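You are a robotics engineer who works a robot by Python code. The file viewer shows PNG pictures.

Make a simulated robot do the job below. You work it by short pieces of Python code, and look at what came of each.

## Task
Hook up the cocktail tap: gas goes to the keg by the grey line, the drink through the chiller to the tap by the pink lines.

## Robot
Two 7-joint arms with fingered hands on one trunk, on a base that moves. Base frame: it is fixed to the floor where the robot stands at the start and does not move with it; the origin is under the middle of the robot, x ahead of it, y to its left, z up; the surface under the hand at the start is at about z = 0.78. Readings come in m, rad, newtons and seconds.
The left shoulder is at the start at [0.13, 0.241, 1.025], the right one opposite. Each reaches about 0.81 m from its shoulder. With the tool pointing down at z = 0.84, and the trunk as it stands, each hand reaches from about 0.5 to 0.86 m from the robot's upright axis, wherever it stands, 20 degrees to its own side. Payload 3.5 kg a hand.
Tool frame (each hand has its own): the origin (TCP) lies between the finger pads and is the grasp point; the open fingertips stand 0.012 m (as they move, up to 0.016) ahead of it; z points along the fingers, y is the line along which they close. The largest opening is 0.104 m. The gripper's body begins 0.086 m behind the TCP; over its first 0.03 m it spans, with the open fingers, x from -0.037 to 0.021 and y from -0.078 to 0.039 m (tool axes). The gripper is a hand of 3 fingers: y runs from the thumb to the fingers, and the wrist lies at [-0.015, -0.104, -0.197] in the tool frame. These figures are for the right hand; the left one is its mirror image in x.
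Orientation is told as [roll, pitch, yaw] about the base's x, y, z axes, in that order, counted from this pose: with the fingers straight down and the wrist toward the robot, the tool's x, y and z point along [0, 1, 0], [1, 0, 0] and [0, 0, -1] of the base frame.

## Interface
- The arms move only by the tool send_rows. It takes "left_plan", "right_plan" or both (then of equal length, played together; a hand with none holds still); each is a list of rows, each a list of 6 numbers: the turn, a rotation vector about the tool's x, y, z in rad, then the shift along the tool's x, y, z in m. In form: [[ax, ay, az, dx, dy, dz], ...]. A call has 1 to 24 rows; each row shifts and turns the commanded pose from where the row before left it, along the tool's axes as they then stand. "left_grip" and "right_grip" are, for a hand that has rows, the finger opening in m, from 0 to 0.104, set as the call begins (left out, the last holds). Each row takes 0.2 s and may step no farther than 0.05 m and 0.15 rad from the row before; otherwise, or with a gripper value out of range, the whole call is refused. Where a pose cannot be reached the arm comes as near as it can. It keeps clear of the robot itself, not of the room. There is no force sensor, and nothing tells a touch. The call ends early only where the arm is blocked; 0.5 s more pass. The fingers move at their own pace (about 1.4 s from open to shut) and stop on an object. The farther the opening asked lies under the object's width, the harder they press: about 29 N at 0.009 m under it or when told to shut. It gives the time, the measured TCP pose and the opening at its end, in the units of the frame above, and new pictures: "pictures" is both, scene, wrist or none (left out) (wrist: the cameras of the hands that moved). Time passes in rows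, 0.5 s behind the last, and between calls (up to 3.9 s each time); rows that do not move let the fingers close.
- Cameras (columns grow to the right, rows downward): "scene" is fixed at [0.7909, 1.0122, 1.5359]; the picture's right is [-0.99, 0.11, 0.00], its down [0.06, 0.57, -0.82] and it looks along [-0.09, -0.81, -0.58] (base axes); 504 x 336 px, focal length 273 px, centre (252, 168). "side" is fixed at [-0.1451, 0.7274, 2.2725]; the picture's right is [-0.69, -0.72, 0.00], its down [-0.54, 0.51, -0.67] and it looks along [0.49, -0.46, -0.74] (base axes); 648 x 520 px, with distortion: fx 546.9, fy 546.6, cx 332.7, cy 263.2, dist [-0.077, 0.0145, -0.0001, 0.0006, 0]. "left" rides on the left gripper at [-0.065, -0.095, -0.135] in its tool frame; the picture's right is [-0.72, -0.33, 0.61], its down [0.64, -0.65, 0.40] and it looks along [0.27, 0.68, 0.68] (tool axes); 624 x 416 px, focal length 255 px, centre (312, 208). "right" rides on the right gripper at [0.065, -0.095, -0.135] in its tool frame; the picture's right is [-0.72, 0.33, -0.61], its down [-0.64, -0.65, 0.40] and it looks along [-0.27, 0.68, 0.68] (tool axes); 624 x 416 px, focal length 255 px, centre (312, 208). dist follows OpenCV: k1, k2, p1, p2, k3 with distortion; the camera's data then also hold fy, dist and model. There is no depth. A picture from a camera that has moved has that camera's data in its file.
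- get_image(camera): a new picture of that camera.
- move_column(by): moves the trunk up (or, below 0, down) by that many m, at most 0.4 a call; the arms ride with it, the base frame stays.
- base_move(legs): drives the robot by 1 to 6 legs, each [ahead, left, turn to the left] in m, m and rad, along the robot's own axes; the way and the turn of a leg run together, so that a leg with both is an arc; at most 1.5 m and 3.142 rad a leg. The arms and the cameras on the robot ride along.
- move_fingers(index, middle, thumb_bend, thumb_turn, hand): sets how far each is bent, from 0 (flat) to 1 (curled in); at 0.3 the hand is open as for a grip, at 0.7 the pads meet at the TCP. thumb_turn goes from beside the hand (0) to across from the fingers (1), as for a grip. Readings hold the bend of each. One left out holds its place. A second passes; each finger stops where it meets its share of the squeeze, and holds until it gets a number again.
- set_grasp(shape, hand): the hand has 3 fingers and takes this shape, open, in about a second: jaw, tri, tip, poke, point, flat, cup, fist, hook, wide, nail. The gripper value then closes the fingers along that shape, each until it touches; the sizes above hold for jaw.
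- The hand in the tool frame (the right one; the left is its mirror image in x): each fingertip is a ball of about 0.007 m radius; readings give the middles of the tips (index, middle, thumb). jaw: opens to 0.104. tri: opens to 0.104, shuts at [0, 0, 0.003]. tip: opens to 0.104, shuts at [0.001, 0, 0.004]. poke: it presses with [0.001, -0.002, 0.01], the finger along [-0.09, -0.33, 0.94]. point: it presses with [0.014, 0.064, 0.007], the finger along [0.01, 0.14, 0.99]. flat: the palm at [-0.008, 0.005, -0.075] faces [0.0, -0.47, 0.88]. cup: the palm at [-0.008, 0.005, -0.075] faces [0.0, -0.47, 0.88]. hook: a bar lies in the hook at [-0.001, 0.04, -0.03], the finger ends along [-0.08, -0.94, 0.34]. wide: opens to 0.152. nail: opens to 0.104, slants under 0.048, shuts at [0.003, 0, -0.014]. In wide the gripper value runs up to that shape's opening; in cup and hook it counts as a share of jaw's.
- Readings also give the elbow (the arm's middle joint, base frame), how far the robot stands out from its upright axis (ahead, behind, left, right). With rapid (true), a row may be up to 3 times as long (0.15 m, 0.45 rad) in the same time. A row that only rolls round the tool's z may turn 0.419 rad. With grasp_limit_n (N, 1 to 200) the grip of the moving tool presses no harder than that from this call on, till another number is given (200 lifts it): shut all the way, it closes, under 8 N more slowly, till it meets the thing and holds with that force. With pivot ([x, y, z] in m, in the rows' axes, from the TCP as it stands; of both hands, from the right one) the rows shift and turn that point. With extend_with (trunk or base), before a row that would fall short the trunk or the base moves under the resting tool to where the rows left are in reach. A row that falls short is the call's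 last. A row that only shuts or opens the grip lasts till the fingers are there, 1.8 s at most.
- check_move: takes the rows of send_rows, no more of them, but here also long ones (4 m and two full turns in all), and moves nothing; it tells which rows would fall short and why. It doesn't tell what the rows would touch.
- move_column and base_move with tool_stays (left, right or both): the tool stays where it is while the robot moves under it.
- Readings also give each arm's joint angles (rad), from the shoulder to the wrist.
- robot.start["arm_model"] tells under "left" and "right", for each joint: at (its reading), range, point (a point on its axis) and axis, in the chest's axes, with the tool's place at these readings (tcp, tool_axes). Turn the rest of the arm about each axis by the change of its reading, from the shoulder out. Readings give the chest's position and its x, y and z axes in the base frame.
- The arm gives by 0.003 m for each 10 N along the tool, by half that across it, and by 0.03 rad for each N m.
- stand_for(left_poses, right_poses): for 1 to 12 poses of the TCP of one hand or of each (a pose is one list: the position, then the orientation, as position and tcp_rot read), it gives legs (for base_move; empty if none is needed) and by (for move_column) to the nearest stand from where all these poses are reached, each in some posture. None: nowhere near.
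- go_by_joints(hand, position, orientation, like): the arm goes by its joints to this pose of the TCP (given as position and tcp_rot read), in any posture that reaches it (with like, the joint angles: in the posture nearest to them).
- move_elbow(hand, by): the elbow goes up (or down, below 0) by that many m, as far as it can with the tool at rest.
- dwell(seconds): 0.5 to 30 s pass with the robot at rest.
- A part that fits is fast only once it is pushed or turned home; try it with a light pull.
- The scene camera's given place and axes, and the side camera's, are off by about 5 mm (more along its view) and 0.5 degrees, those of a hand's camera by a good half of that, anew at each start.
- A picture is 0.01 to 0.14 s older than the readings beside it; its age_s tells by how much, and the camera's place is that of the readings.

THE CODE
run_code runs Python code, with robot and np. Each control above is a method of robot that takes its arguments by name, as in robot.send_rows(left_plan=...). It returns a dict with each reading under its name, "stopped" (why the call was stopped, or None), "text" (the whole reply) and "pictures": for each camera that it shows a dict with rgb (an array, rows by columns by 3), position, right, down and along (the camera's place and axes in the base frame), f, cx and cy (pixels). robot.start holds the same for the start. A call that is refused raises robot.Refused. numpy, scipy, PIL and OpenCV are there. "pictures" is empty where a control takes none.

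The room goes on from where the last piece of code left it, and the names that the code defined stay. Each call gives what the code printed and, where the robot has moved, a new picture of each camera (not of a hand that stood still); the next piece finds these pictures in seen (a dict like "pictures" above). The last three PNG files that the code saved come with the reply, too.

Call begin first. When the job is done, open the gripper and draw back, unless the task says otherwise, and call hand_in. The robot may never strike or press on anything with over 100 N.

Request:
begin()

```text
The code runs in /workdir/runs/start0.
time: 0.0
left_position: [0.3878, 0.3731, 1.029]
left_tcp_rot: [0.0, 0.001, 0.001]
left_opening: 0.1035
left_shape: jaw
left_bend: [0.3, 0.3, 0.3, 0.97]
left_fingertips: [[-0.006, 0.0576, 0.0026], [0.0114, 0.0592, 0.0041], [-0.0005, -0.0585, 0.0022]]
left_joint angles: [0.677, 1.513, 0.585, 2.288, 1.731, -1.834, 0.716]
left_elbow: [0.1515, 0.5437, 1.031]
right_position: [0.5109, -0.0436, 0.9882]
right_tcp_rot: [-0.001, 0.002, 0.0]
right_opening: 0.1036
right_shape: jaw
right_bend: [0.3, 0.3, 0.3, 0.97]
right_fingertips: [[0.0065, 0.0582, 0.0031], [-0.0102, 0.0586, 0.0039], [0.0, -0.0597, 0.0023]]
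right_joint angles: [2.002, 0.328, -1.126, 1.976, -1.962, 1.977, -1.688]
right_elbow: [0.4184, -0.3132, 1.0718]
trunk travel left (down, up): [-0.125, 0.629]
robot x, y, heading: [0.002, -0.0002, 0.001]
stands out: [0.586, 0.24, 0.609, 0.378]
chest position: [0.1116, -0.001, 1.0302]
chest axes: [[0.9513, 0.0, -0.3082], [0.0, 1.0, 0.0], [0.3082, 0.0, 0.9513]]
at 0 s; pictures: scene, right, left, side
```

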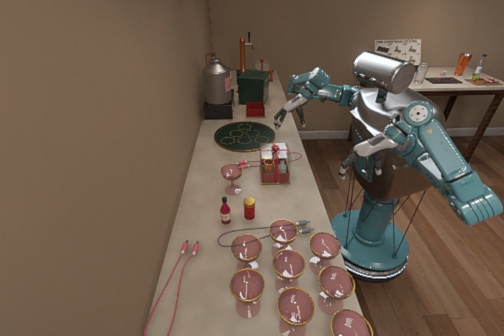

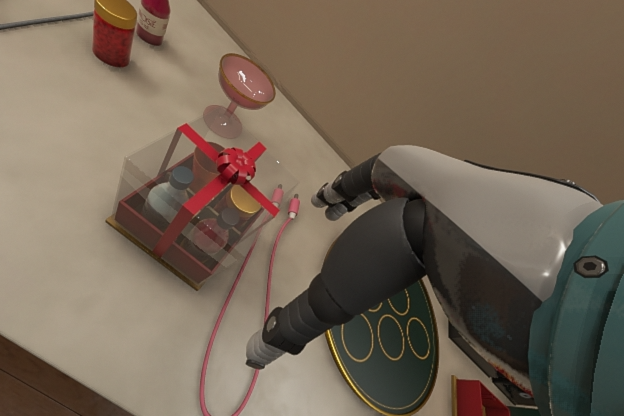

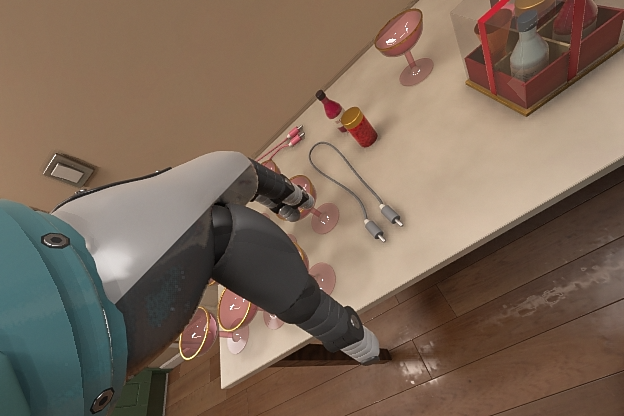

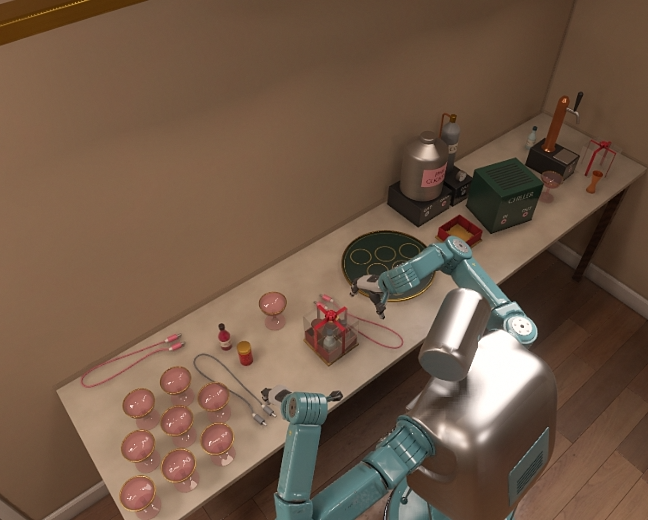

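```python
import numpy as np, cv2
from PIL import Image
print(robot.start.keys())
for k,v in robot.start.items():
    if k not in ('pictures','text'): print(k, v)
for k,p in robot.start['pictures'].items():
    print(k, {kk:(vv if kk!='rgb' else vv.shape) for kk,vv in p.items()})
def crop(p, box, s, name):
    im = Image.fromarray(p['rgb'] if isinstance(p,dict) else p)
    im = im.crop(box).resize(((box[2]-box[0])*s,(box[3]-box[1])*s), Image.BICUBIC)
    im.save(name)
P0=robot.start['pictures']
crop(P0['side'],(370,70,648,270),4,'a.png')
crop(P0['side'],(50,270,420,520),3,'b.png')
crop(P0['scene'],(130,20,380,336),3,'c.png')
```

```text
dict_keys(['stopped', 'text', 'time', 'left_position', 'left_tcp_rot', 'left_opening', 'left_shape', 'left_bend', 'left_fingertips', 'left_joint angles', 'left_elbow', 'right_position', 'right_tcp_rot', 'right_opening', 'right_shape', 'right_bend', 'right_fingertips', 'right_joint angles', 'right_elbow', 'trunk travel left (down, up)', 'robot x, y, heading', 'stands out', 'chest position', 'chest axes', 'pictures', 'arm_model'])
stopped None
time 0.0
left_position [0.3878, 0.3731, 1.029]
left_tcp_rot [0.0, 0.001, 0.001]
left_opening 0.1035
left_shape jaw
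left_bend [0.3, 0.3, 0.3, 0.97]
left_fingertips [[-0.006, 0.0576, 0.0026], [0.0114, 0.0592, 0.0041], [-0.0005, -0.0585, 0.0022]]
left_joint angles [0.677, 1.513, 0.585, 2.288, 1.731, -1.834, 0.716]
left_elbow [0.1515, 0.5437, 1.031]
right_position [0.5109, -0.0436, 0.9882]
right_tcp_rot [-0.001, 0.002, 0.0]
right_opening 0.1036
right_shape jaw
right_bend [0.3, 0.3, 0.3, 0.97]
right_fingertips [[0.0065, 0.0582, 0.0031], [-0.0102, 0.0586, 0.0039], [0.0, -0.0597, 0.0023]]
right_joint angles [2.002, 0.328, -1.126, 1.976, -1.962, 1.977, -1.688]
right_elbow [0.4184, -0.3132, 1.0718]
trunk travel left (down, up) [-0.125, 0.629]
robot x, y, heading [0.002, -0.0002, 0.001]
stands out [0.586, 0.24, 0.609, 0.378]
chest position [0.1116, -0.001, 1.0302]
chest axes [[0.9513, 0.0, -0.3082], [0.0, 1.0, 0.0], [0.3082, 0.0, 0.9513]]
arm_model {'left': {'at': [0.67701, 1.5139, 0.58521, 2.28882, 1.73154, -1.83382, 0.71506], 'range': [[-1.15192, 2.96706], [-0.40143, 2.56563], [-2.56563, 2.56563], [0.03491, 2.51327], [-2.86234, 2.86234], [-2.00713, 2.00713], [-3.00197, 3.00197]], 'point': [[0.02, 0.1735, 0.0], [0.02, 0.2405, 0.0], [0.0232, 0.3309, -0.004], [0.0395, 0.5425, 0.014], [0.0643, 0.5083, 0.0975], [0.1033, 0.3884, 0.2387], [0.1483, 0.3884, 0.2072]], 'axis': [[0.0, -1.0, 0.0], [0.7795, 0.0, 0.6264], [-0.0356, -0.9984, 0.0443], [0.9519, -0.0474, -0.3027], [-0.2057, 0.6332, -0.7461], [-0.3765, -0.755, -0.5369], [-0.8187, 0.0, 0.5742]], 'slides': [False, False, False, False, False, False, False], 'tcp': [0.2635, 0.3733, 0.0833], 'tool_axes': [[0.0, 1.0, 0.0001], [0.9513, 0.0, 0.3083], [0.3083, 0.0001, -0.9513]]}, 'right': {'at': [2.00102, 0.3283, -1.12521, 1.97659, -1.9614, 1.97728, -1.68861], 'range': [[-1.15192, 2.96706], [-0.40143, 2.56563], [-2.56563, 2.56563], [0.03491, 2.51327], [-2.86234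, 2.86234], [-2.00713, 2.00713], [-3.00197, 3.00197]], 'point': [[0.02, -0.1735, 0.0], [0.02, -0.2405, 0.0], [0.0978, -0.2697, 0.0357], [0.2819, -0.3132, 0.1338], [0.2823, -0.2308, 0.1782], [0.2327, -0.0581, 0.2379], [0.2777, -0.0581, 0.2063]], 'axis': [[0.0, -1.0, 0.0], [0.4171, 0.0, -0.9088], [0.8603, -0.3225, 0.3948], [-0.5027, -0.4079, 0.7622], [-0.2617, 0.9121, 0.3155], [-0.5703, 0.1176, -0.8129], [0.8186, 0.0001, -0.5743]], 'slides': [False, False, False, False, False, False, False], 'tcp': [0.3929, -0.043, 0.0824], 'tool_axes': [[0.0, 1.0, 0.0001], [0.9513, 0.0, 0.3081], [0.3081, 0.0001, -0.9513]]}}
scene {'position': array([0.7909, 1.0122, 1.5359]), 'right': array([-0.9937,  0.1125,  0.    ]), 'down': array([ 0.0649,  0.5731, -0.8169]), 'along': array([-0.0919, -0.8117, -0.5768]), 'f': 273.3, 'cx': 252.0, 'cy': 168.0, 'age_s': 0.04, 'rgb': (336, 504, 3)}
right {'position': array([0.4154, 0.0212, 1.1216]), 'right': array([ 0.3256, -0.7199,  0.613 ]), 'down': array([-0.6534, -0.6399, -0.4045]), 'along': array([ 0.6835, -0.2688, -0.6787]), 'f': 254.8, 'cx': 312.0, 'cy': 208.0, 'age_s': 0.034, 'rgb': (416, 624, 3)}
left {'position': array([0.2914, 0.3088, 1.1644]), 'right': array([-0.325 , -0.7192, -0.6141]), 'down': array([-0.652 ,  0.6408, -0.4053]), 'along': array([ 0.6851,  0.2686, -0.6772]), 'f': 254.8, 'cx': 312.0, 'cy': 208.0, 'age_s': 0.047, 'rgb': (416, 624, 3)}
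side {'position': array([-0.1451,  0.7274,  2.2725]), 'right': array([-0.6904, -0.7234,  0.    ]), 'down': array([-0.5354,  0.511 , -0.6725]), 'along': array([ 0.4865, -0.4643, -0.7401]), 'f': 546.9, 'cx': 332.7, 'cy': 263.2, 'fy': 546.6, 'dist': array([-0.077 ,  0.0145, -0.0001,  0.0006,  0.    ]), 'model': 'radial', 'age_s': 0.022, 'rgb': (520, 648, 3)}
at 0 s; pictures: a.png, b.png, c.png
```

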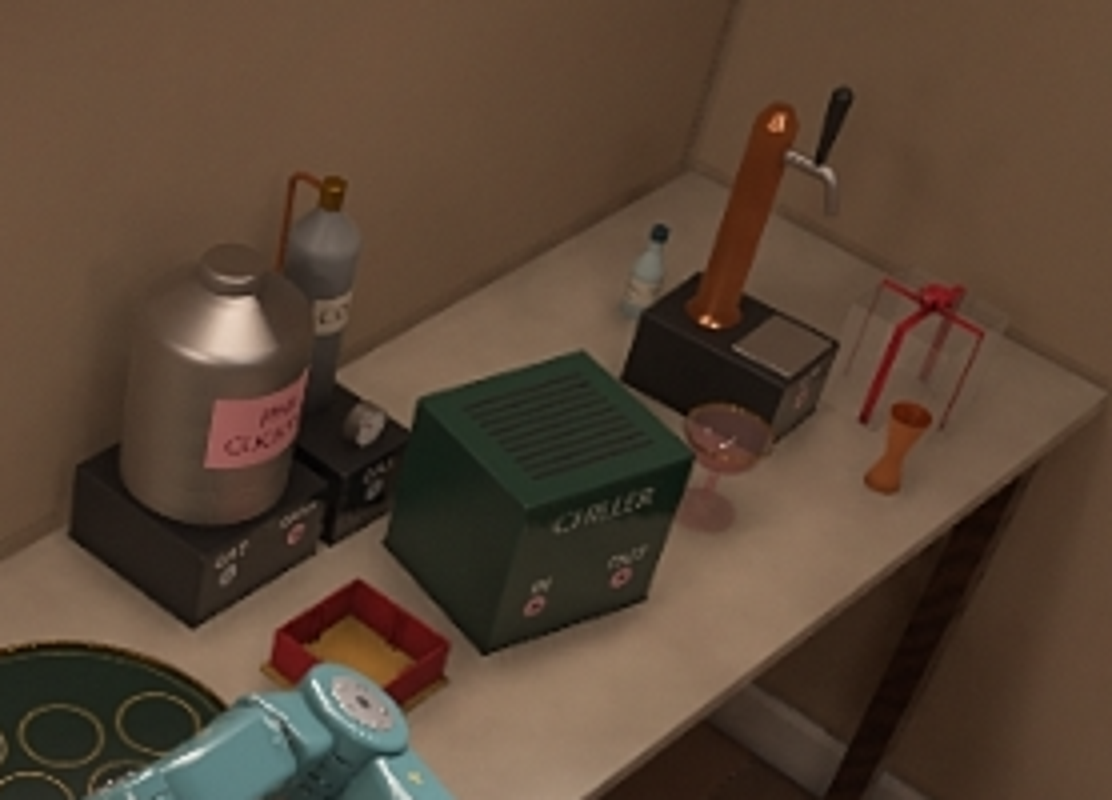

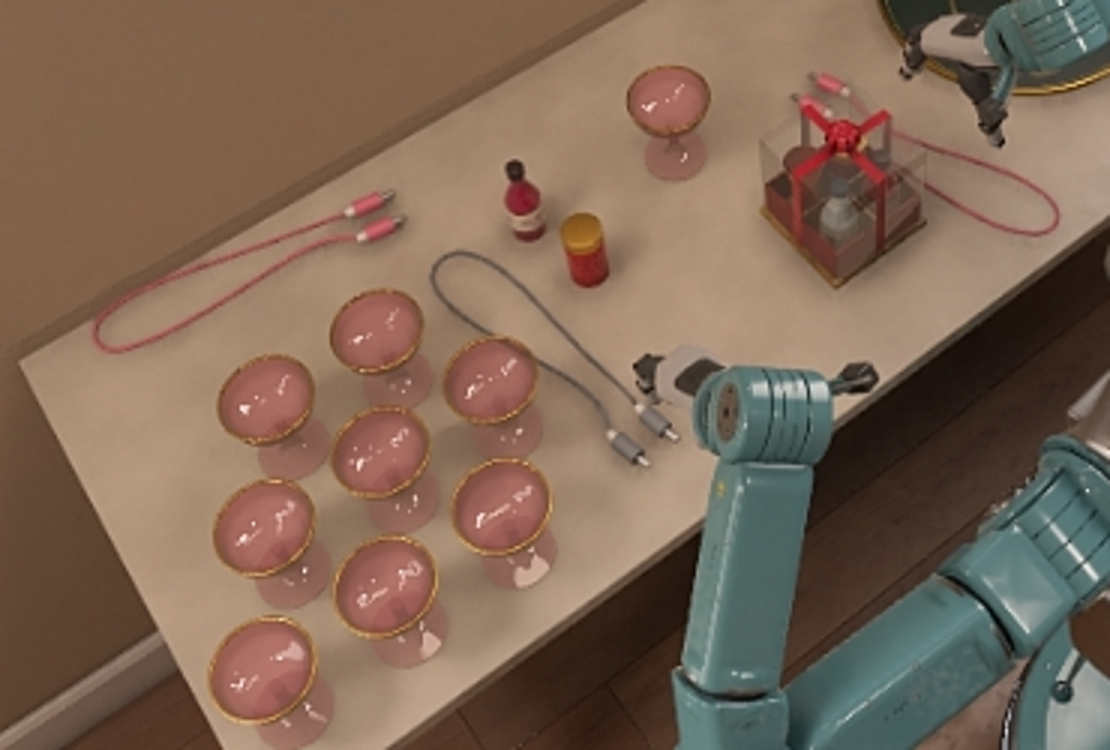

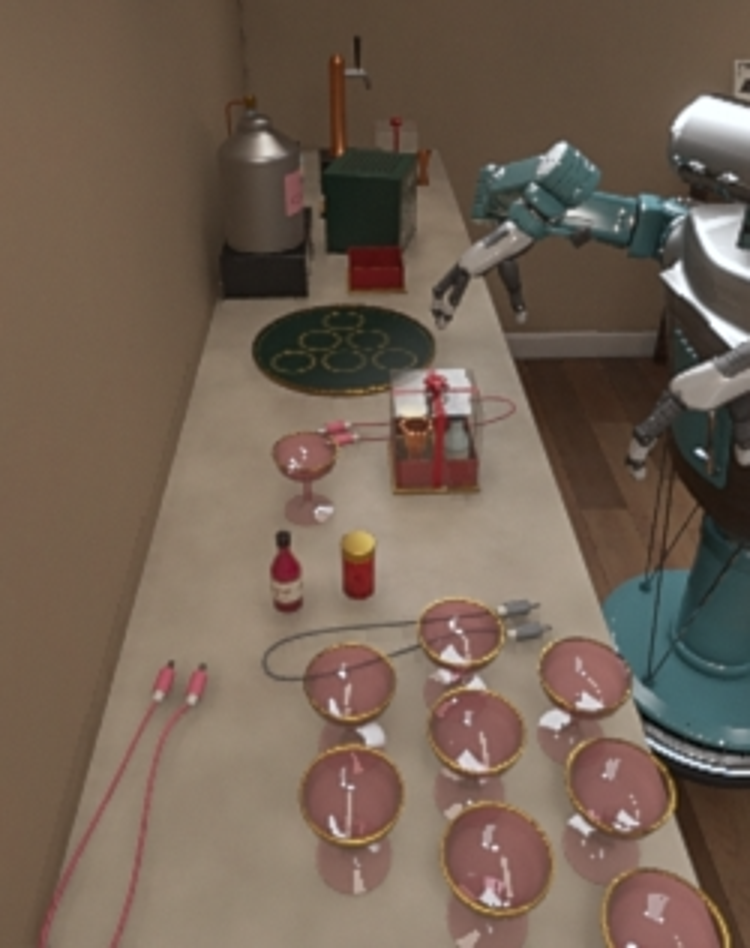

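```python
from scipy.spatial.transform import Rotation as Rot
np.set_printoptions(precision=4, suppress=True, linewidth=150)
def ray(p,u,v):
    fx=p['f']; fy=p.get('fy',fx)
    if 'dist' in p:
        K=np.array([[fx,0,p['cx']],[0,fy,p['cy']],[0,0,1]])
        x,y=cv2.undistortPoints(np.array([[[u,v]]],float),K,np.array(p['dist']))[0,0]
    else:
        x,y=(u-p['cx'])/fx,(v-p['cy'])/fy
    d=x*np.array(p['right'])+y*np.array(p['down'])+np.array(p['along'])
    return np.array(p['position'],float), d/np.linalg.norm(d)
def onz(p,u,v,z=0.78):
    o,d=ray(p,u,v); return o+d*(z-o[2])/d[2]
def proj(p,X):
    X=np.array(X,float)-p['position']
    x,y,z=X@p['right'],X@p['down'],X@p['along']
    x/=z;y/=z
    if 'dist' in p:
        k1,k2,p1,p2,k3=p['dist']; r2=x*x+y*y
        f=1+k1*r2+k2*r2**2+k3*r2**3
        x,y=x*f+2*p1*x*y+p2*(r2+2*x*x), y*f+p1*(r2+2*y*y)+2*p2*x*y
    return np.array([p['cx']+p['f']*x,p['cy']+p.get('fy',p['f'])*y])
def tri(*obs):
    A=np.zeros((3,3));b=np.zeros(3);rs=[]
    for p,u,v in obs:
        o,d=ray(p,u,v);M=np.eye(3)-np.outer(d,d);A+=M;b+=M@o;rs.append((o,M))
    X=np.linalg.solve(A,b)
    return X,[round(float(np.linalg.norm(M@(X-o))),4) for o,M in rs]
S=P0['side']
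A=lambda u,v:(370+u/4,70+v/4)
B=lambda u,v:(50+u/3,270+v/3)
for n,uv in dict(keg_bl=(72,535),keg_fl=(195,627),keg_fr=(318,550),gas_fl=(330,543),chil_bl=(386,545),chil_fl=(485,653),chil_fr=(647,600),tap_bl=(623,378),tap_fr=(815,412),glass=(705,510),jigger=(882,482),box_l=(263,668),box_r=(449,680),corner_b=(690,170),corner_f=(1105,397),edge=(590,797),bottle=(640,312)).items():
    print(n,onz(S,*A(*uv)))
for n,uv in dict(corner=(20,363),p1a=(368,203),p1b=(380,230),p1loop=(97,345),ga=(655,420),gb=(627,448),gloop=(440,258),p2a=(830,84),p2b=(815,107),p2loop=(1055,225),edge1=(450,748),edge2=(1108,235),glass=(675,160),gift=(838,287),jar=(590,273),bot=(528,230)).items():
    print(n,onz(S,*B(*uv)))
print(tri((S,*B(655,420)),(P0['left'],390,215),(P0['scene'],130+515/3,20+607/3)))
print(tri((S,*B(627,448)),(P0['left'],374,230),(P0['scene'],130+527/3,20+631/3)))
print(tri((S,*B(830,84)),(P0['right'],294,206),(P0['scene'],130+337/3,20+428/3)))
```

```text
keg_bl [ 0.9178 -0.6003  0.78  ]
keg_fl [ 0.7425 -0.5876  0.78  ]
keg_fr [ 0.7292 -0.7659  0.78  ]
gas_fl [ 0.7274 -0.7835  0.78  ]
chil_bl [ 0.6858 -0.823   0.78  ]
chil_fl [ 0.5229 -0.7661  0.78  ]
chil_fr [ 0.4538 -0.9491  0.78  ]
tap_bl [ 0.6717 -1.2454  0.78  ]
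tap_fr [ 0.4903 -1.3521  0.78  ]
glass [ 0.487  -1.1145  0.78  ]
jigger [ 0.3787 -1.2972  0.78  ]
box_l [ 0.66   -0.5916  0.78  ]
box_r [ 0.5253 -0.7097  0.78  ]
corner_b [ 0.849  -1.6796  0.78  ]
corner_f [ 0.2744 -1.6269  0.78  ]
edge [ 0.3446 -0.6801  0.78  ]
bottle [ 0.727  -1.3684  0.78  ]
corner [1.0397 0.7812 0.78  ]
p1a [0.9605 0.4037 0.78  ]
p1b [0.9212 0.4135 0.78  ]
p1loop [1.0037 0.7109 0.78  ]
ga [0.5406 0.3383 0.78  ]
gb [0.5361 0.3776 0.78  ]
gloop [0.8462 0.386  0.78  ]
p2a [ 0.7318 -0.0804  0.78  ]
p2b [ 0.7191 -0.0448  0.78  ]
p2loop [ 0.4207 -0.1228  0.78  ]
edge1 [0.4189 0.6712 0.78  ]
edge2 [ 0.3724 -0.1545  0.78  ]
glass [0.7723 0.1198 0.78  ]
gift [0.5269 0.1009 0.78  ]
jar [0.7206 0.28   0.78  ]
bot [0.8101 0.2956 0.78  ]
(array([0.5317, 0.3386, 0.7971]), [0.0042, 0.0029, 0.0025])
(array([0.528 , 0.3761, 0.7957]), [0.0052, 0.0036, 0.0024])
(array([ 0.7163, -0.072 ,  0.7998]), [0.0044, 0.0033, 0.0016])
at 0 s; pictures: none, as the robot has not moved
```

```python
R0=np.array([[0,1,0],[1,0,0],[0,0,-1]],float)
def Rof(rpy): return Rot.from_euler('xyz',rpy).as_matrix()@R0
def rpyof(R): return Rot.from_matrix(R@R0.T).as_euler('xyz')
ST={'r':robot.start}
def upd(r,show=True):
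    ST['r']=r
    if show:
        print('t',r['time'],'stopped',r['stopped'],'base',r['robot x, y, heading'],'trunk',r['trunk travel left (down, up)'])
        for h in('left','right'):
            print(' ',h,r[h+'_position'],r[h+'_tcp_rot'],'open',r[h+'_opening'],'elb',r[h+'_elbow'],'q',r[h+'_joint angles'])
    return r
def pose(h):
    r=ST['r']; return np.array(r[h+'_position']),Rof(r[h+'_tcp_rot'])
r=upd(robot.move_column(by=0.15))
print(r['text'])
```

```text
t 2.5 stopped None base [0.0021, -0.0002, 0.001] trunk [-0.275, 0.479]
  left [0.3879, 0.3727, 1.1777] [0.002, 0.001, -0.001] open 0.1035 elb [0.0707, 0.5305, 1.2611] q [0.517, 1.817, 0.26, 2.164, 1.752, -1.417, 0.644]
  right [0.5102, -0.0436, 1.1373] [0.0, 0.005, 0.0] open 0.1036 elb [0.353, -0.3218, 1.2573] q [1.981, 0.367, -1.351, 1.777, -1.908, 1.714, -1.794]
time: 2.5
left_position: [0.3879, 0.3727, 1.1777]
left_tcp_rot: [0.002, 0.001, -0.001]
left_opening: 0.1035
left_shape: jaw
left_bend: [0.3, 0.3, 0.3, 0.97]
left_fingertips: [[-0.006, 0.0576, 0.0026], [0.0114, 0.0592, 0.0041], [-0.0005, -0.0585, 0.0022]]
left_joint angles: [0.517, 1.817, 0.26, 2.164, 1.752, -1.417, 0.644]
left_elbow: [0.0707, 0.5305, 1.2611]
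right_position: [0.5102, -0.0436, 1.1373]
right_tcp_rot: [0.0, 0.005, 0.0]
right_opening: 0.1036
right_shape: jaw
right_bend: [0.3, 0.3, 0.3, 0.97]
right_fingertips: [[0.0065, 0.0582, 0.0031], [-0.0102, 0.0586, 0.0039], [0.0, -0.0597, 0.0023]]
right_joint angles: [1.981, 0.367, -1.351, 1.777, -1.908, 1.714, -1.794]
right_elbow: [0.353, -0.3218, 1.2573]
trunk travel left (down, up): [-0.275, 0.479]
robot x, y, heading: [0.0021, -0.0002, 0.001]
stands out: [0.586, 0.24, 0.604, 0.383]
chest position: [0.0547, 0.0001, 1.1803]
chest axes: [[0.9888, 0.0, -0.1496], [0.0, 1.0, 0.0001], [0.1496, -0.0001, 0.9888]]
at 2 s; pictures: scene, right, left, side
```

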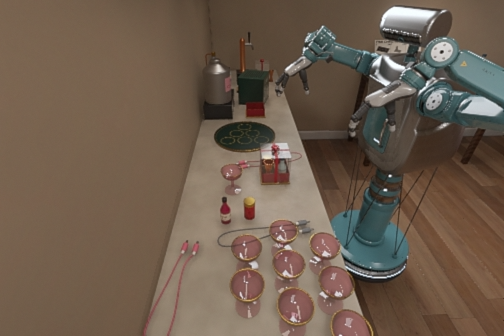

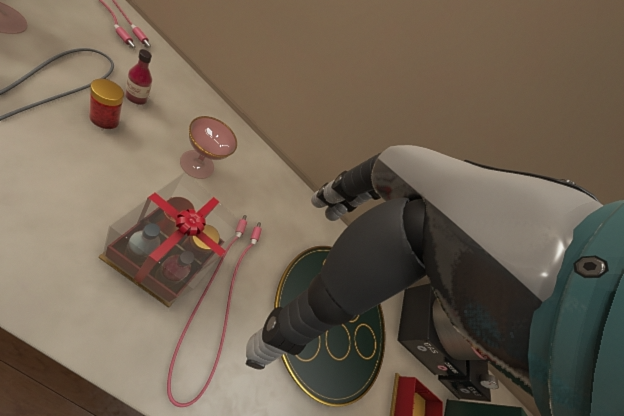

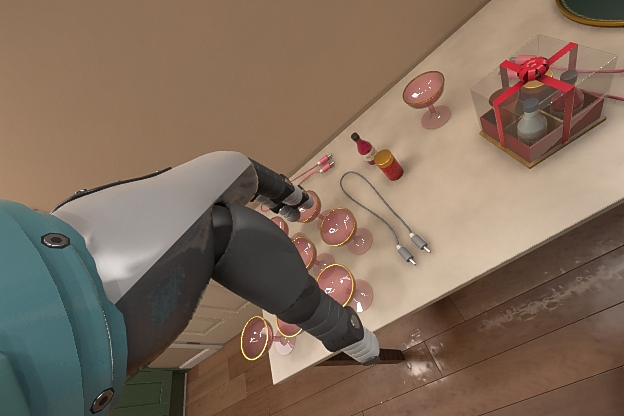

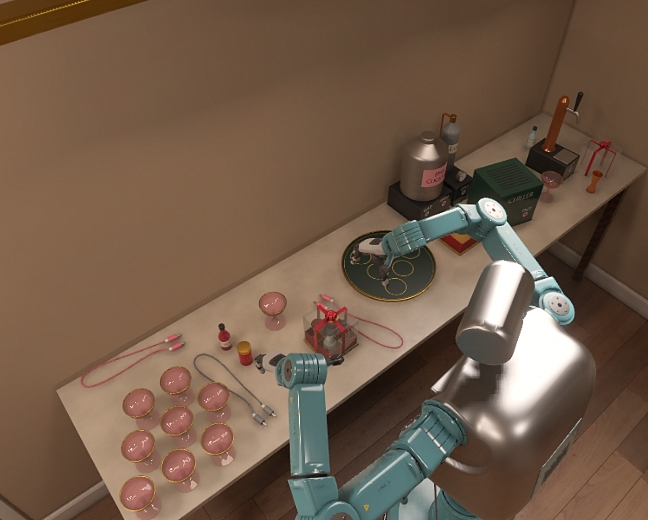

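```python
P1=dict(seen)
r=upd(robot.base_move(legs=[[0,0,-0.063],[-0.03,-0.55,0]]))
```

```text
t 6.4 stopped None base [-0.0685, -0.5443, -0.06] trunk [-0.274, 0.48]
  left [0.3465, -0.192, 1.1802] [0.003, -0.002, -0.059] open 0.1035 elb [0.039, -0.0202, 1.2618] q [0.518, 1.815, 0.26, 2.162, 1.752, -1.419, 0.642]
  right [0.4444, -0.6154, 1.1377] [0.001, 0.002, -0.057] open 0.1036 elb [0.2723, -0.8824, 1.2612] q [1.981, 0.365, -1.351, 1.777, -1.908, 1.714, -1.794]
at 6 s; pictures: scene, right, left, side
```

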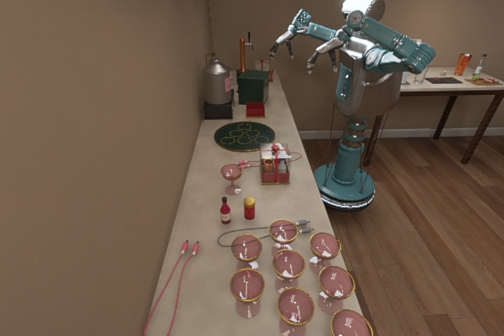

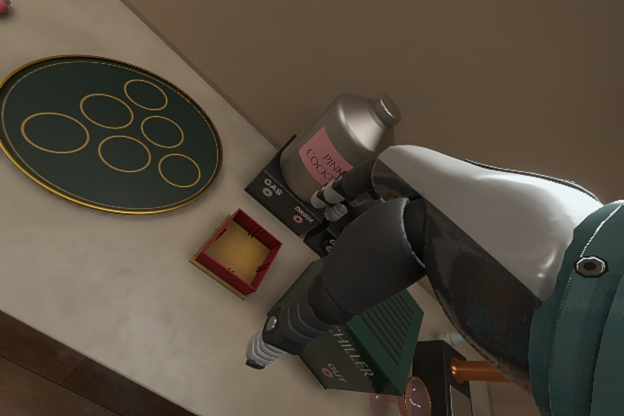

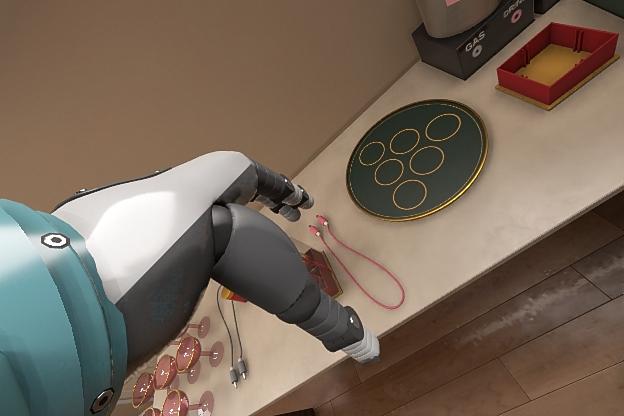

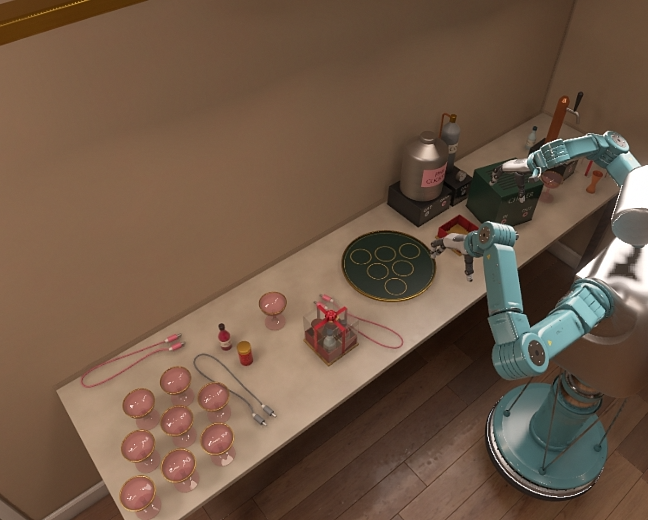

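```python
P2=dict(seen)
def mkrows(p0,Ra,wps,step=0.035,rstep=0.12,n_list=None):
    rows=[];p=np.array(p0,float);R=Ra.copy()
    for k,(pt,Rt) in enumerate(wps):
        pt=np.array(pt,float)
        rv=Rot.from_matrix(R.T@Rt).as_rotvec()
        n=max(1,int(np.ceil(np.linalg.norm(pt-p)/step)),int(np.ceil(np.linalg.norm(rv)/rstep)))
        if n_list: n=n_list[k]
        d=(pt-p)/n
        for i in range(n):
            rows.append(list(map(float,np.r_[rv/n,R.T@d])))
            R=R@Rot.from_rotvec(rv/n).as_matrix(); p=p+d
    return rows
def asR(x):
    x=np.array(x,float); return Rof(x) if x.shape==(3,) else x
def chk(h,wps):
    p,R=pose(h)
    rows=mkrows(p,R,[(a,asR(b)) for a,b in wps],step=0.1,rstep=0.35)
    r=robot.check_move(**{h+'_plan':rows[:24]}); print(r['text'][:900]); return r
def go(h,pt=None,R=None,wps=None,step=0.035,rstep=0.12,grip=None,show=True,**kw):
    p,Rc=pose(h)
    if wps is None: wps=[(p if pt is None else pt, Rc if R is None else R)]
    wps=[(a,asR(b)) for a,b in wps]
    rows=mkrows(p,Rc,wps,step,rstep)
    for i in range(0,len(rows),24):
        a={h+'_plan':rows[i:i+24]}; a.update(kw)
        if grip is not None: a[h+'_grip']=grip
        r=upd(robot.send_rows(**a),False)
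        if r['stopped']: print('STOPPED',r['stopped']); break
    p,Rc=pose(h)
    if show: print(h,'at',p,r[h+'_tcp_rot'],'err',np.array(wps[-1][0])-p,'rerr %.3f'%np.linalg.norm(Rot.from_matrix(Rc.T@wps[-1][1]).as_rotvec()),'open',r[h+'_opening'],'elb',r[h+'_elbow'],'q',r[h+'_joint angles'],'t',r['time'])
    return r
def snap(c):
    r=robot.get_image(camera=c); return r['pictures'][c]
chk('right',[([0.52,-0.75,1.10],[0,0,-0.45])])
r=go('right',[0.52,-0.75,1.10],[0,0,-0.45])
print(r['text'])
```

```text
every row is in reach
right fingertips at the last pose, as now bent (base frame): [[0.574, -0.77, 1.097], [0.568, -0.785, 1.096], [0.466, -0.724, 1.098]]
right at [ 0.5194 -0.7489  1.0974] [-0.002, 0.002, -0.45] err [ 0.0006 -0.0011  0.0026] rerr 0.003 open 0.1036 elb [0.2569, -0.9365, 1.2325] q [1.911, 0.548, -1.45, 1.611, -2.042, 1.688, -1.77] t 7.8
time: 7.8
left_position: [0.3466, -0.1919, 1.1801]
left_tcp_rot: [0.001, -0.004, -0.059]
left_opening: 0.1035
left_shape: jaw
left_bend: [0.3, 0.3, 0.3, 0.97]
left_fingertips: [[-0.006, 0.0576, 0.0026], [0.0114, 0.0592, 0.0041], [-0.0005, -0.0585, 0.0022]]
left_joint angles: [0.518, 1.815, 0.26, 2.162, 1.752, -1.419, 0.642]
left_elbow: [0.039, -0.0202, 1.2618]
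right_position: [0.5194, -0.7489, 1.0974]
right_tcp_rot: [-0.002, 0.002, -0.45]
right_opening: 0.1036
right_shape: jaw
right_bend: [0.3, 0.3, 0.3, 0.97]
right_fingertips: [[0.0065, 0.0582, 0.0031], [-0.0102, 0.0586, 0.0039], [0.0, -0.0597, 0.0023]]
right_joint angles: [1.911, 0.548, -1.45, 1.611, -2.042, 1.688, -1.77]
right_elbow: [0.2569, -0.9365, 1.2325]
right joints allow a turn about the tool's z of: [1.396, -1.047]
trunk travel left (down, up): [-0.274, 0.48]
robot x, y, heading: [-0.0685, -0.5447, -0.06]
stands out: [0.662, 0.24, 0.604, 0.44]
chest position: [-0.0094, -0.5462, 1.1807]
chest axes: [[0.9872, -0.0575, -0.1491], [0.0581, 0.9983, -0.0001], [0.1488, -0.0086, 0.9888]]
at 8 s; pictures: scene, right, side
```

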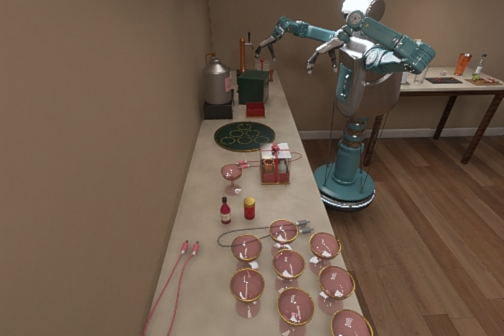

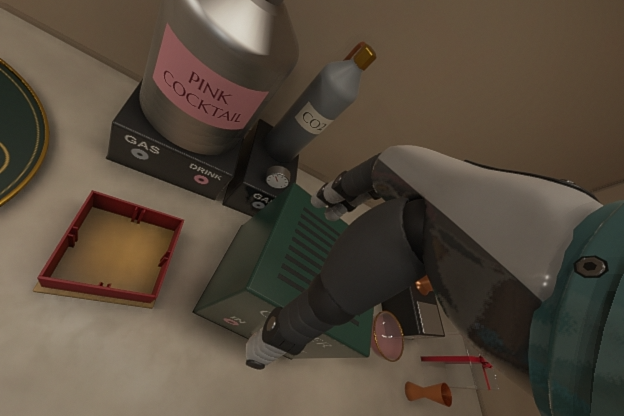

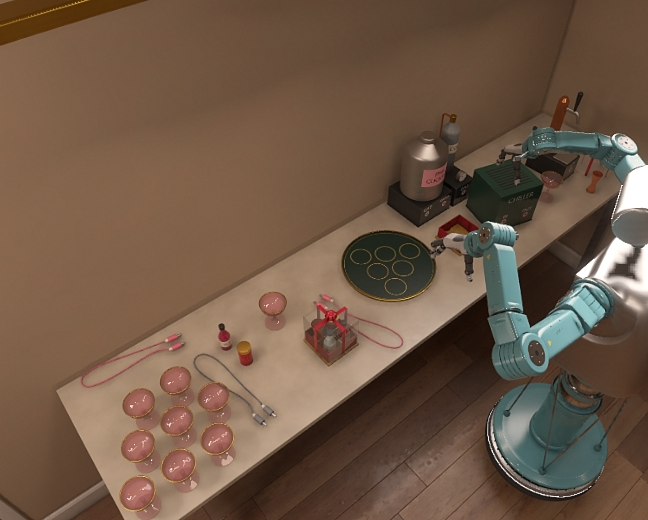

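```python
V={}
V['a']=seen['right']
crop(V['a'],(20,60,400,380),3,'a.png')
def campose(h,campos,R):
    c=np.array([0.065 if h=='right' else -0.065,-0.095,-0.135]); return np.array(campos)-asR(R)@c
Rv=Rof([0,0.15,-1.0])
print(Rv)
chk('right',[([0.60,-0.76,1.06],Rv)])
r=go('right',[0.60,-0.76,1.06],Rv)
V['b']=snap('right')
crop(V['b'],(0,0,400,380),3,'b.png')
```

```text
[[ 0.8415  0.5342 -0.0807]
 [ 0.5403 -0.832   0.1257]
 [-0.     -0.1494 -0.9888]]
every row is in reach
right fingertips at the last pose, as now bent (base frame): [[0.636, -0.805, 1.052], [0.622, -0.815, 1.051], [0.569, -0.711, 1.07]]
right at [ 0.6011 -0.7626  1.0629] [-0.003, 0.149, -1.005] err [-0.0011  0.0026 -0.0029] rerr 0.006 open 0.1036 elb [0.2976, -0.8116, 1.2266] q [1.873, 0.122, -1.497, 0.668, -2.047, 1.695, -1.721] t 9.3
at 9 s; pictures: scene, right, side, a.png, b.png
```

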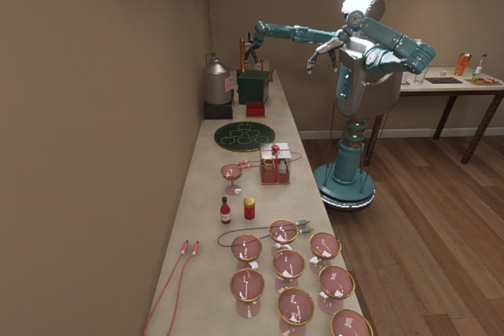

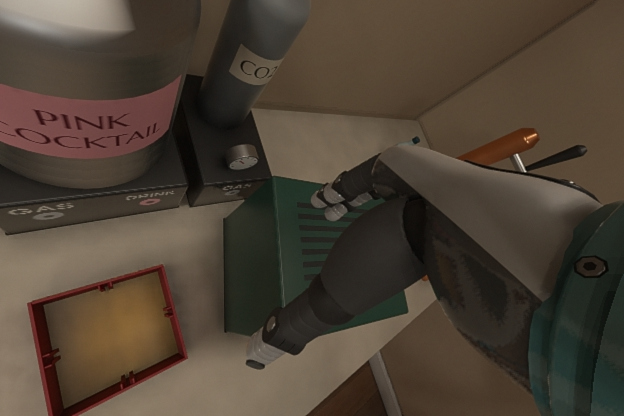

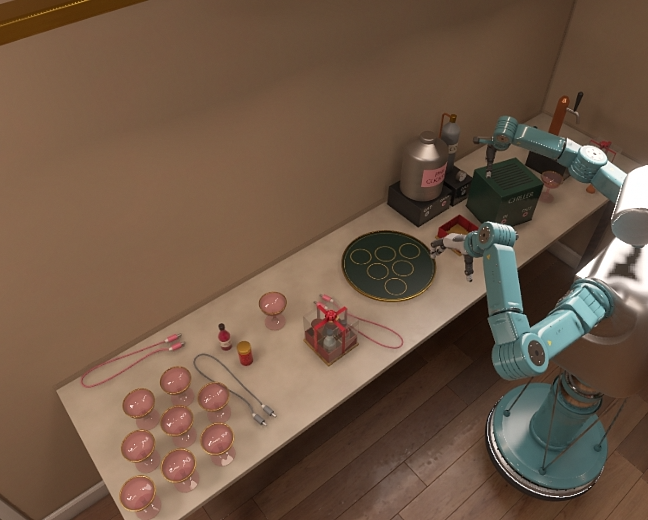

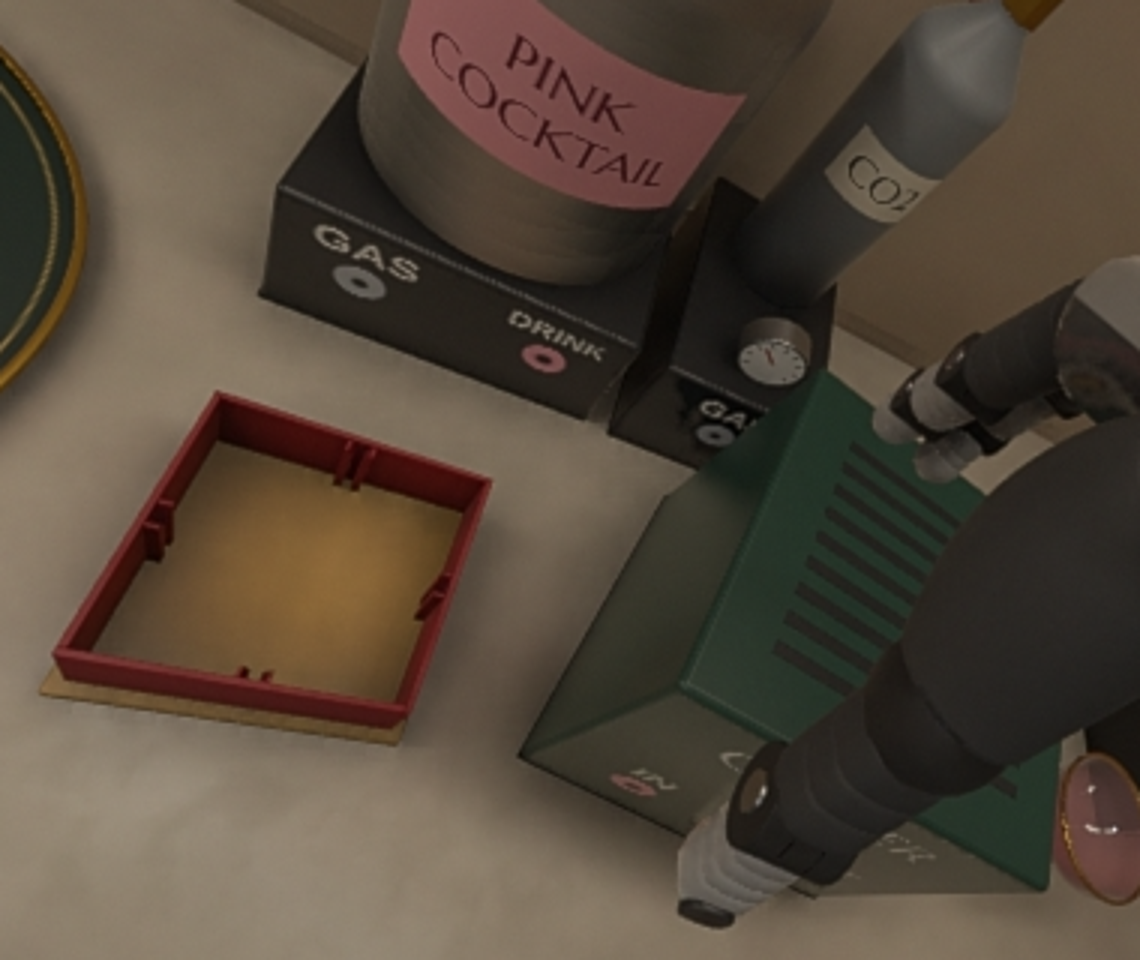

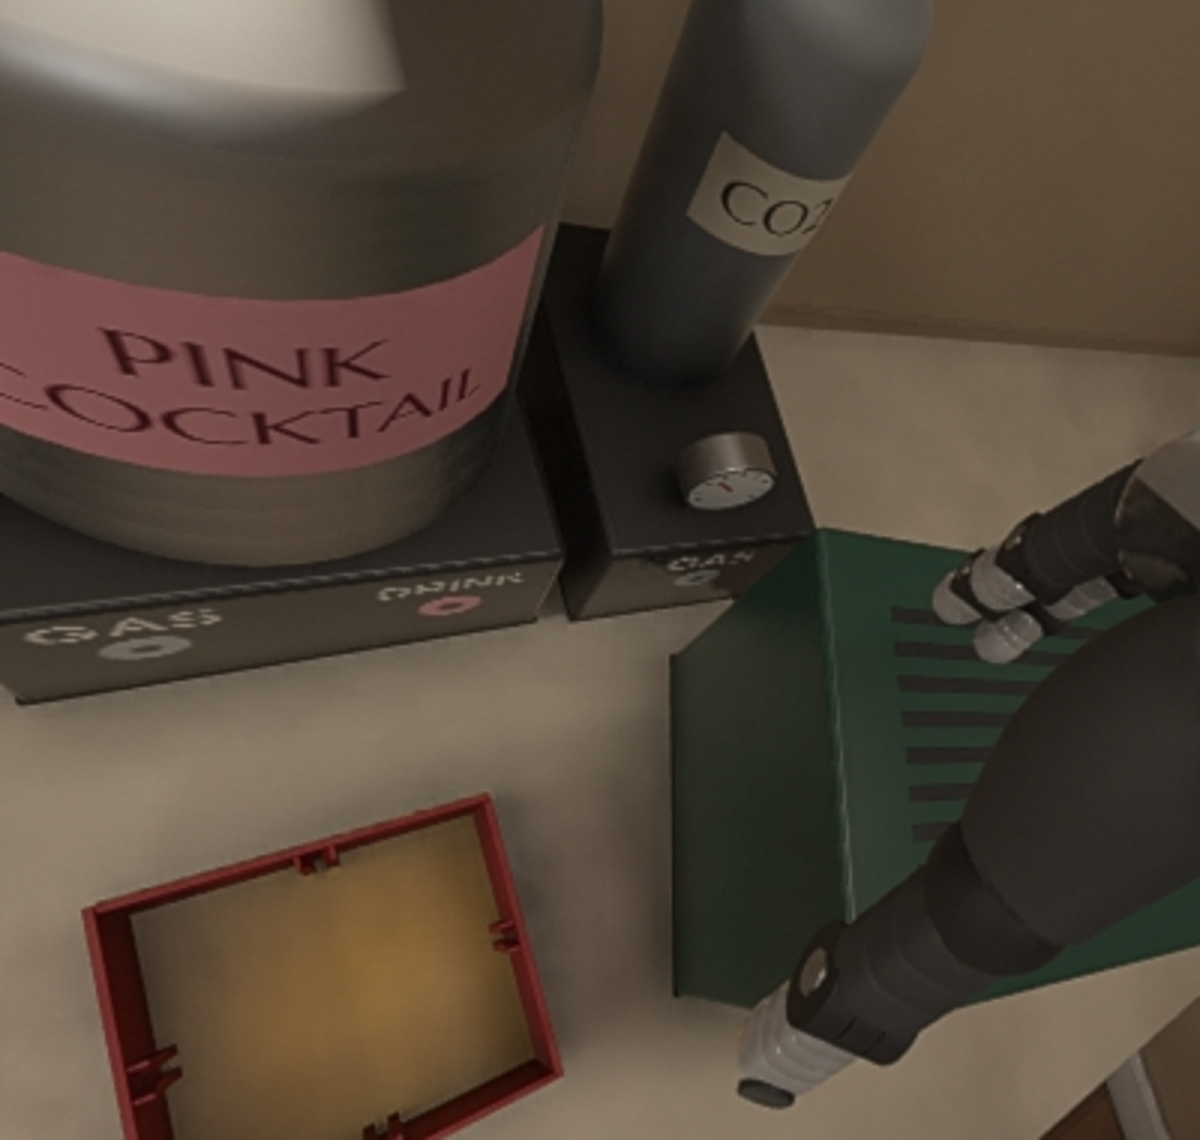

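```python
a=lambda u,v:(V['a'],20+u/3,60+v/3)
b=lambda u,v:(V['b'],u/3,v/3)
s=lambda u,v:(S,*A(u,v))
pts=dict(
kegGAS=[a(359,282),b(146,648),s(228,574)],
kegDRINK=[a(543,358),b(449,606),s(295,533)],
gas=[a(714,435),b(696,579),s(374,490)],
keg_fl=[a(259,294),b(19,703),s(195,627)],
keg_fr=[a(586,420),b(536,621)],
keg_frt=[a(640,347),b(561,551)],
gas_fl=[a(610,433),b(571,620),s(330,543)],
gas_flt=[a(672,368),b(611,551)],
chil_bl=[a(665,496),b(671,656),s(386,545)],
chil_blt=[a(825,370),b(820,529),s(421,401)],
chil_fl=[a(518,756),b(674,996),s(485,653)],
chil_flt=[a(682,686),s(527,508)],
chil_frt=[a(1047,890),s(693,457)],
chilIN=[a(632,784),s(535,606)],
box1=[a(218,392),b(83,910)],
box2=[a(493,480),b(490,793)],
box3=[a(406,710),b(562,1073)],
gauge=[a(772,362),b(729,489)],
)
for k,o in pts.items():
    print(k,*tri(*o), '|', tri(*o[:2])[0])
```

```text
kegGAS [ 0.7415 -0.6265  0.8271] [0.0005, 0.0013, 0.0009] | [ 0.7445 -0.6259  0.8219]
kegDRINK [ 0.7344 -0.7225  0.8266] [0.0003, 0.001, 0.0009] | [ 0.7365 -0.7229  0.8229]
gas [ 0.7224 -0.837   0.8236] [0.0006, 0.0008, 0.0013] | [ 0.7234 -0.8372  0.8229]
keg_fl [ 0.7432 -0.5853  0.7824] [0.0007, 0.0026, 0.0019] | [ 0.7482 -0.5834  0.7734]
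keg_fr [ 0.7337 -0.7665  0.7738] [0.0004, 0.0004] | [ 0.7337 -0.7665  0.7738]
keg_frt [ 0.7378 -0.7647  0.8656] [0.0003, 0.0003] | [ 0.7378 -0.7647  0.8656]
gas_fl [ 0.7269 -0.7818  0.7808] [0.0011, 0.0014, 0.0007] | [ 0.73   -0.7836  0.7732]
gas_flt [ 0.7352 -0.7872  0.8606] [0.0005, 0.0005] | [ 0.7352 -0.7872  0.8606]
chil_bl [ 0.6929 -0.8282  0.7744] [0.0018, 0.0022, 0.0039] | [ 0.6951 -0.828   0.7738]
chil_blt [ 0.6928 -0.8317  0.9605] [0.0022, 0.0017, 0.0038] | [ 0.6937 -0.8307  0.9628]
chil_fl [ 0.524  -0.7658  0.779 ] [0.0003, 0.0014, 0.0013] | [ 0.5243 -0.7663  0.775 ]
chil_flt [ 0.5265 -0.7712  0.9612] [0.0005, 0.0005] | [ 0.5265 -0.7712  0.9612]
chil_frt [ 0.4594 -0.9544  0.9617] [0.0031, 0.0031] | [ 0.4594 -0.9544  0.9617]
chilIN [ 0.508  -0.8119  0.8236] [0.0005, 0.0005] | [ 0.508  -0.8119  0.8236]
box1 [ 0.6578 -0.594   0.8293] [0.0007, 0.0007] | [ 0.6578 -0.594   0.8293]
box2 [ 0.6499 -0.7128  0.828 ] [0.0001, 0.0001] | [ 0.6499 -0.7128  0.828 ]
box3 [ 0.5321 -0.7028  0.8303] [0.0009, 0.0009] | [ 0.5321 -0.7028  0.8303]
gauge [ 0.7446 -0.8393  0.8907] [0.0001, 0.0001] | [ 0.7446 -0.8393  0.8907]
at 9 s; pictures: none, as the robot has not moved
```

```python
r=go('right',[0.42,-0.80,1.12],[0,0,-0.5])
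r=upd(robot.base_move(legs=[[-0.06,-0.30,0]]))
V['c']=snap('right'); V['cl']=snap('left')
```

```text
right at [ 0.4175 -0.7993  1.1201] [0.006, -0.005, -0.5] err [ 0.0025 -0.0007 -0.0001] rerr 0.008 open 0.1039 elb [0.1912, -1.0042, 1.2545] q [2.028, 0.845, -1.47, 2.047, -1.892, 1.792, -1.595] t 11.1
t 13.4 stopped None base [-0.1393, -0.8362, -0.056] trunk [-0.28, 0.474]
  left [0.268, -0.4882, 1.179] [0.002, -0.002, -0.061] open 0.1035 elb [-0.038, -0.3078, 1.2642] q [0.515, 1.801, 0.246, 2.173, 1.731, -1.414, 0.648]
  right [0.34, -1.0943, 1.1233] [0.006, -0.003, -0.502] open 0.1039 elb [0.1151, -1.2987, 1.2523] q [2.026, 0.843, -1.47, 2.044, -1.892, 1.794, -1.595]
at 13 s; pictures: scene, right, left, side
```

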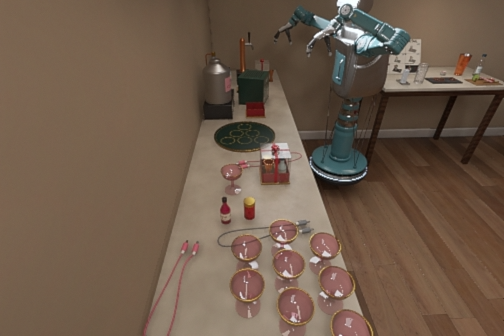

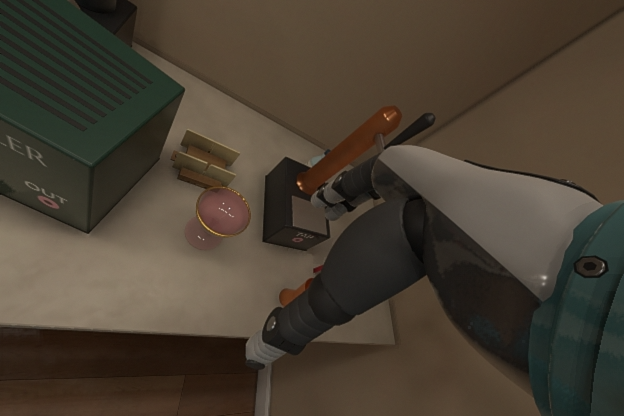

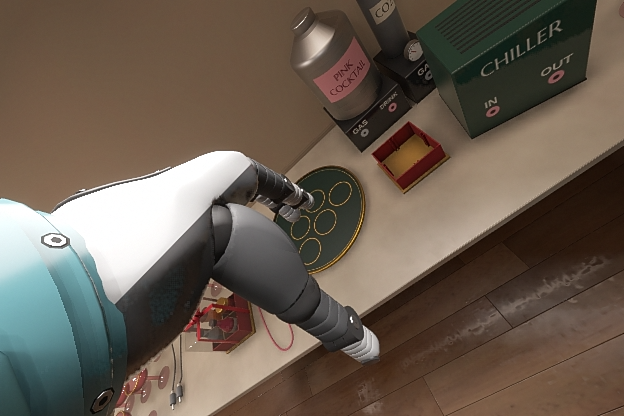

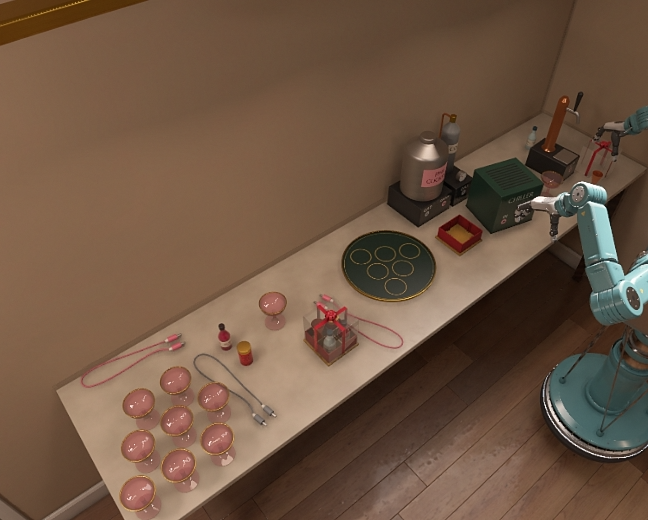

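```python
crop(V['c'],(0,0,360,340),3,'a.png')
crop(V['cl'],(320,0,624,220),4,'b.png')
r=go('right',[0.44,-1.18,1.08],[0,0,-0.75])
V['d']=snap('right')
crop(V['d'],(0,0,400,380),3,'c.png')
```

```text
right at [ 0.4376 -1.1824  1.0792] [0.0, 0.002, -0.744] err [0.0024 0.0024 0.0008] rerr 0.006 open 0.1039 elb [0.1336, -1.2908, 1.2327] q [1.916, 0.791, -1.559, 1.592, -2.068, 1.648, -1.721] t 14.7
at 15 s; pictures: scene, right, side, a.png, b.png, c.png
```

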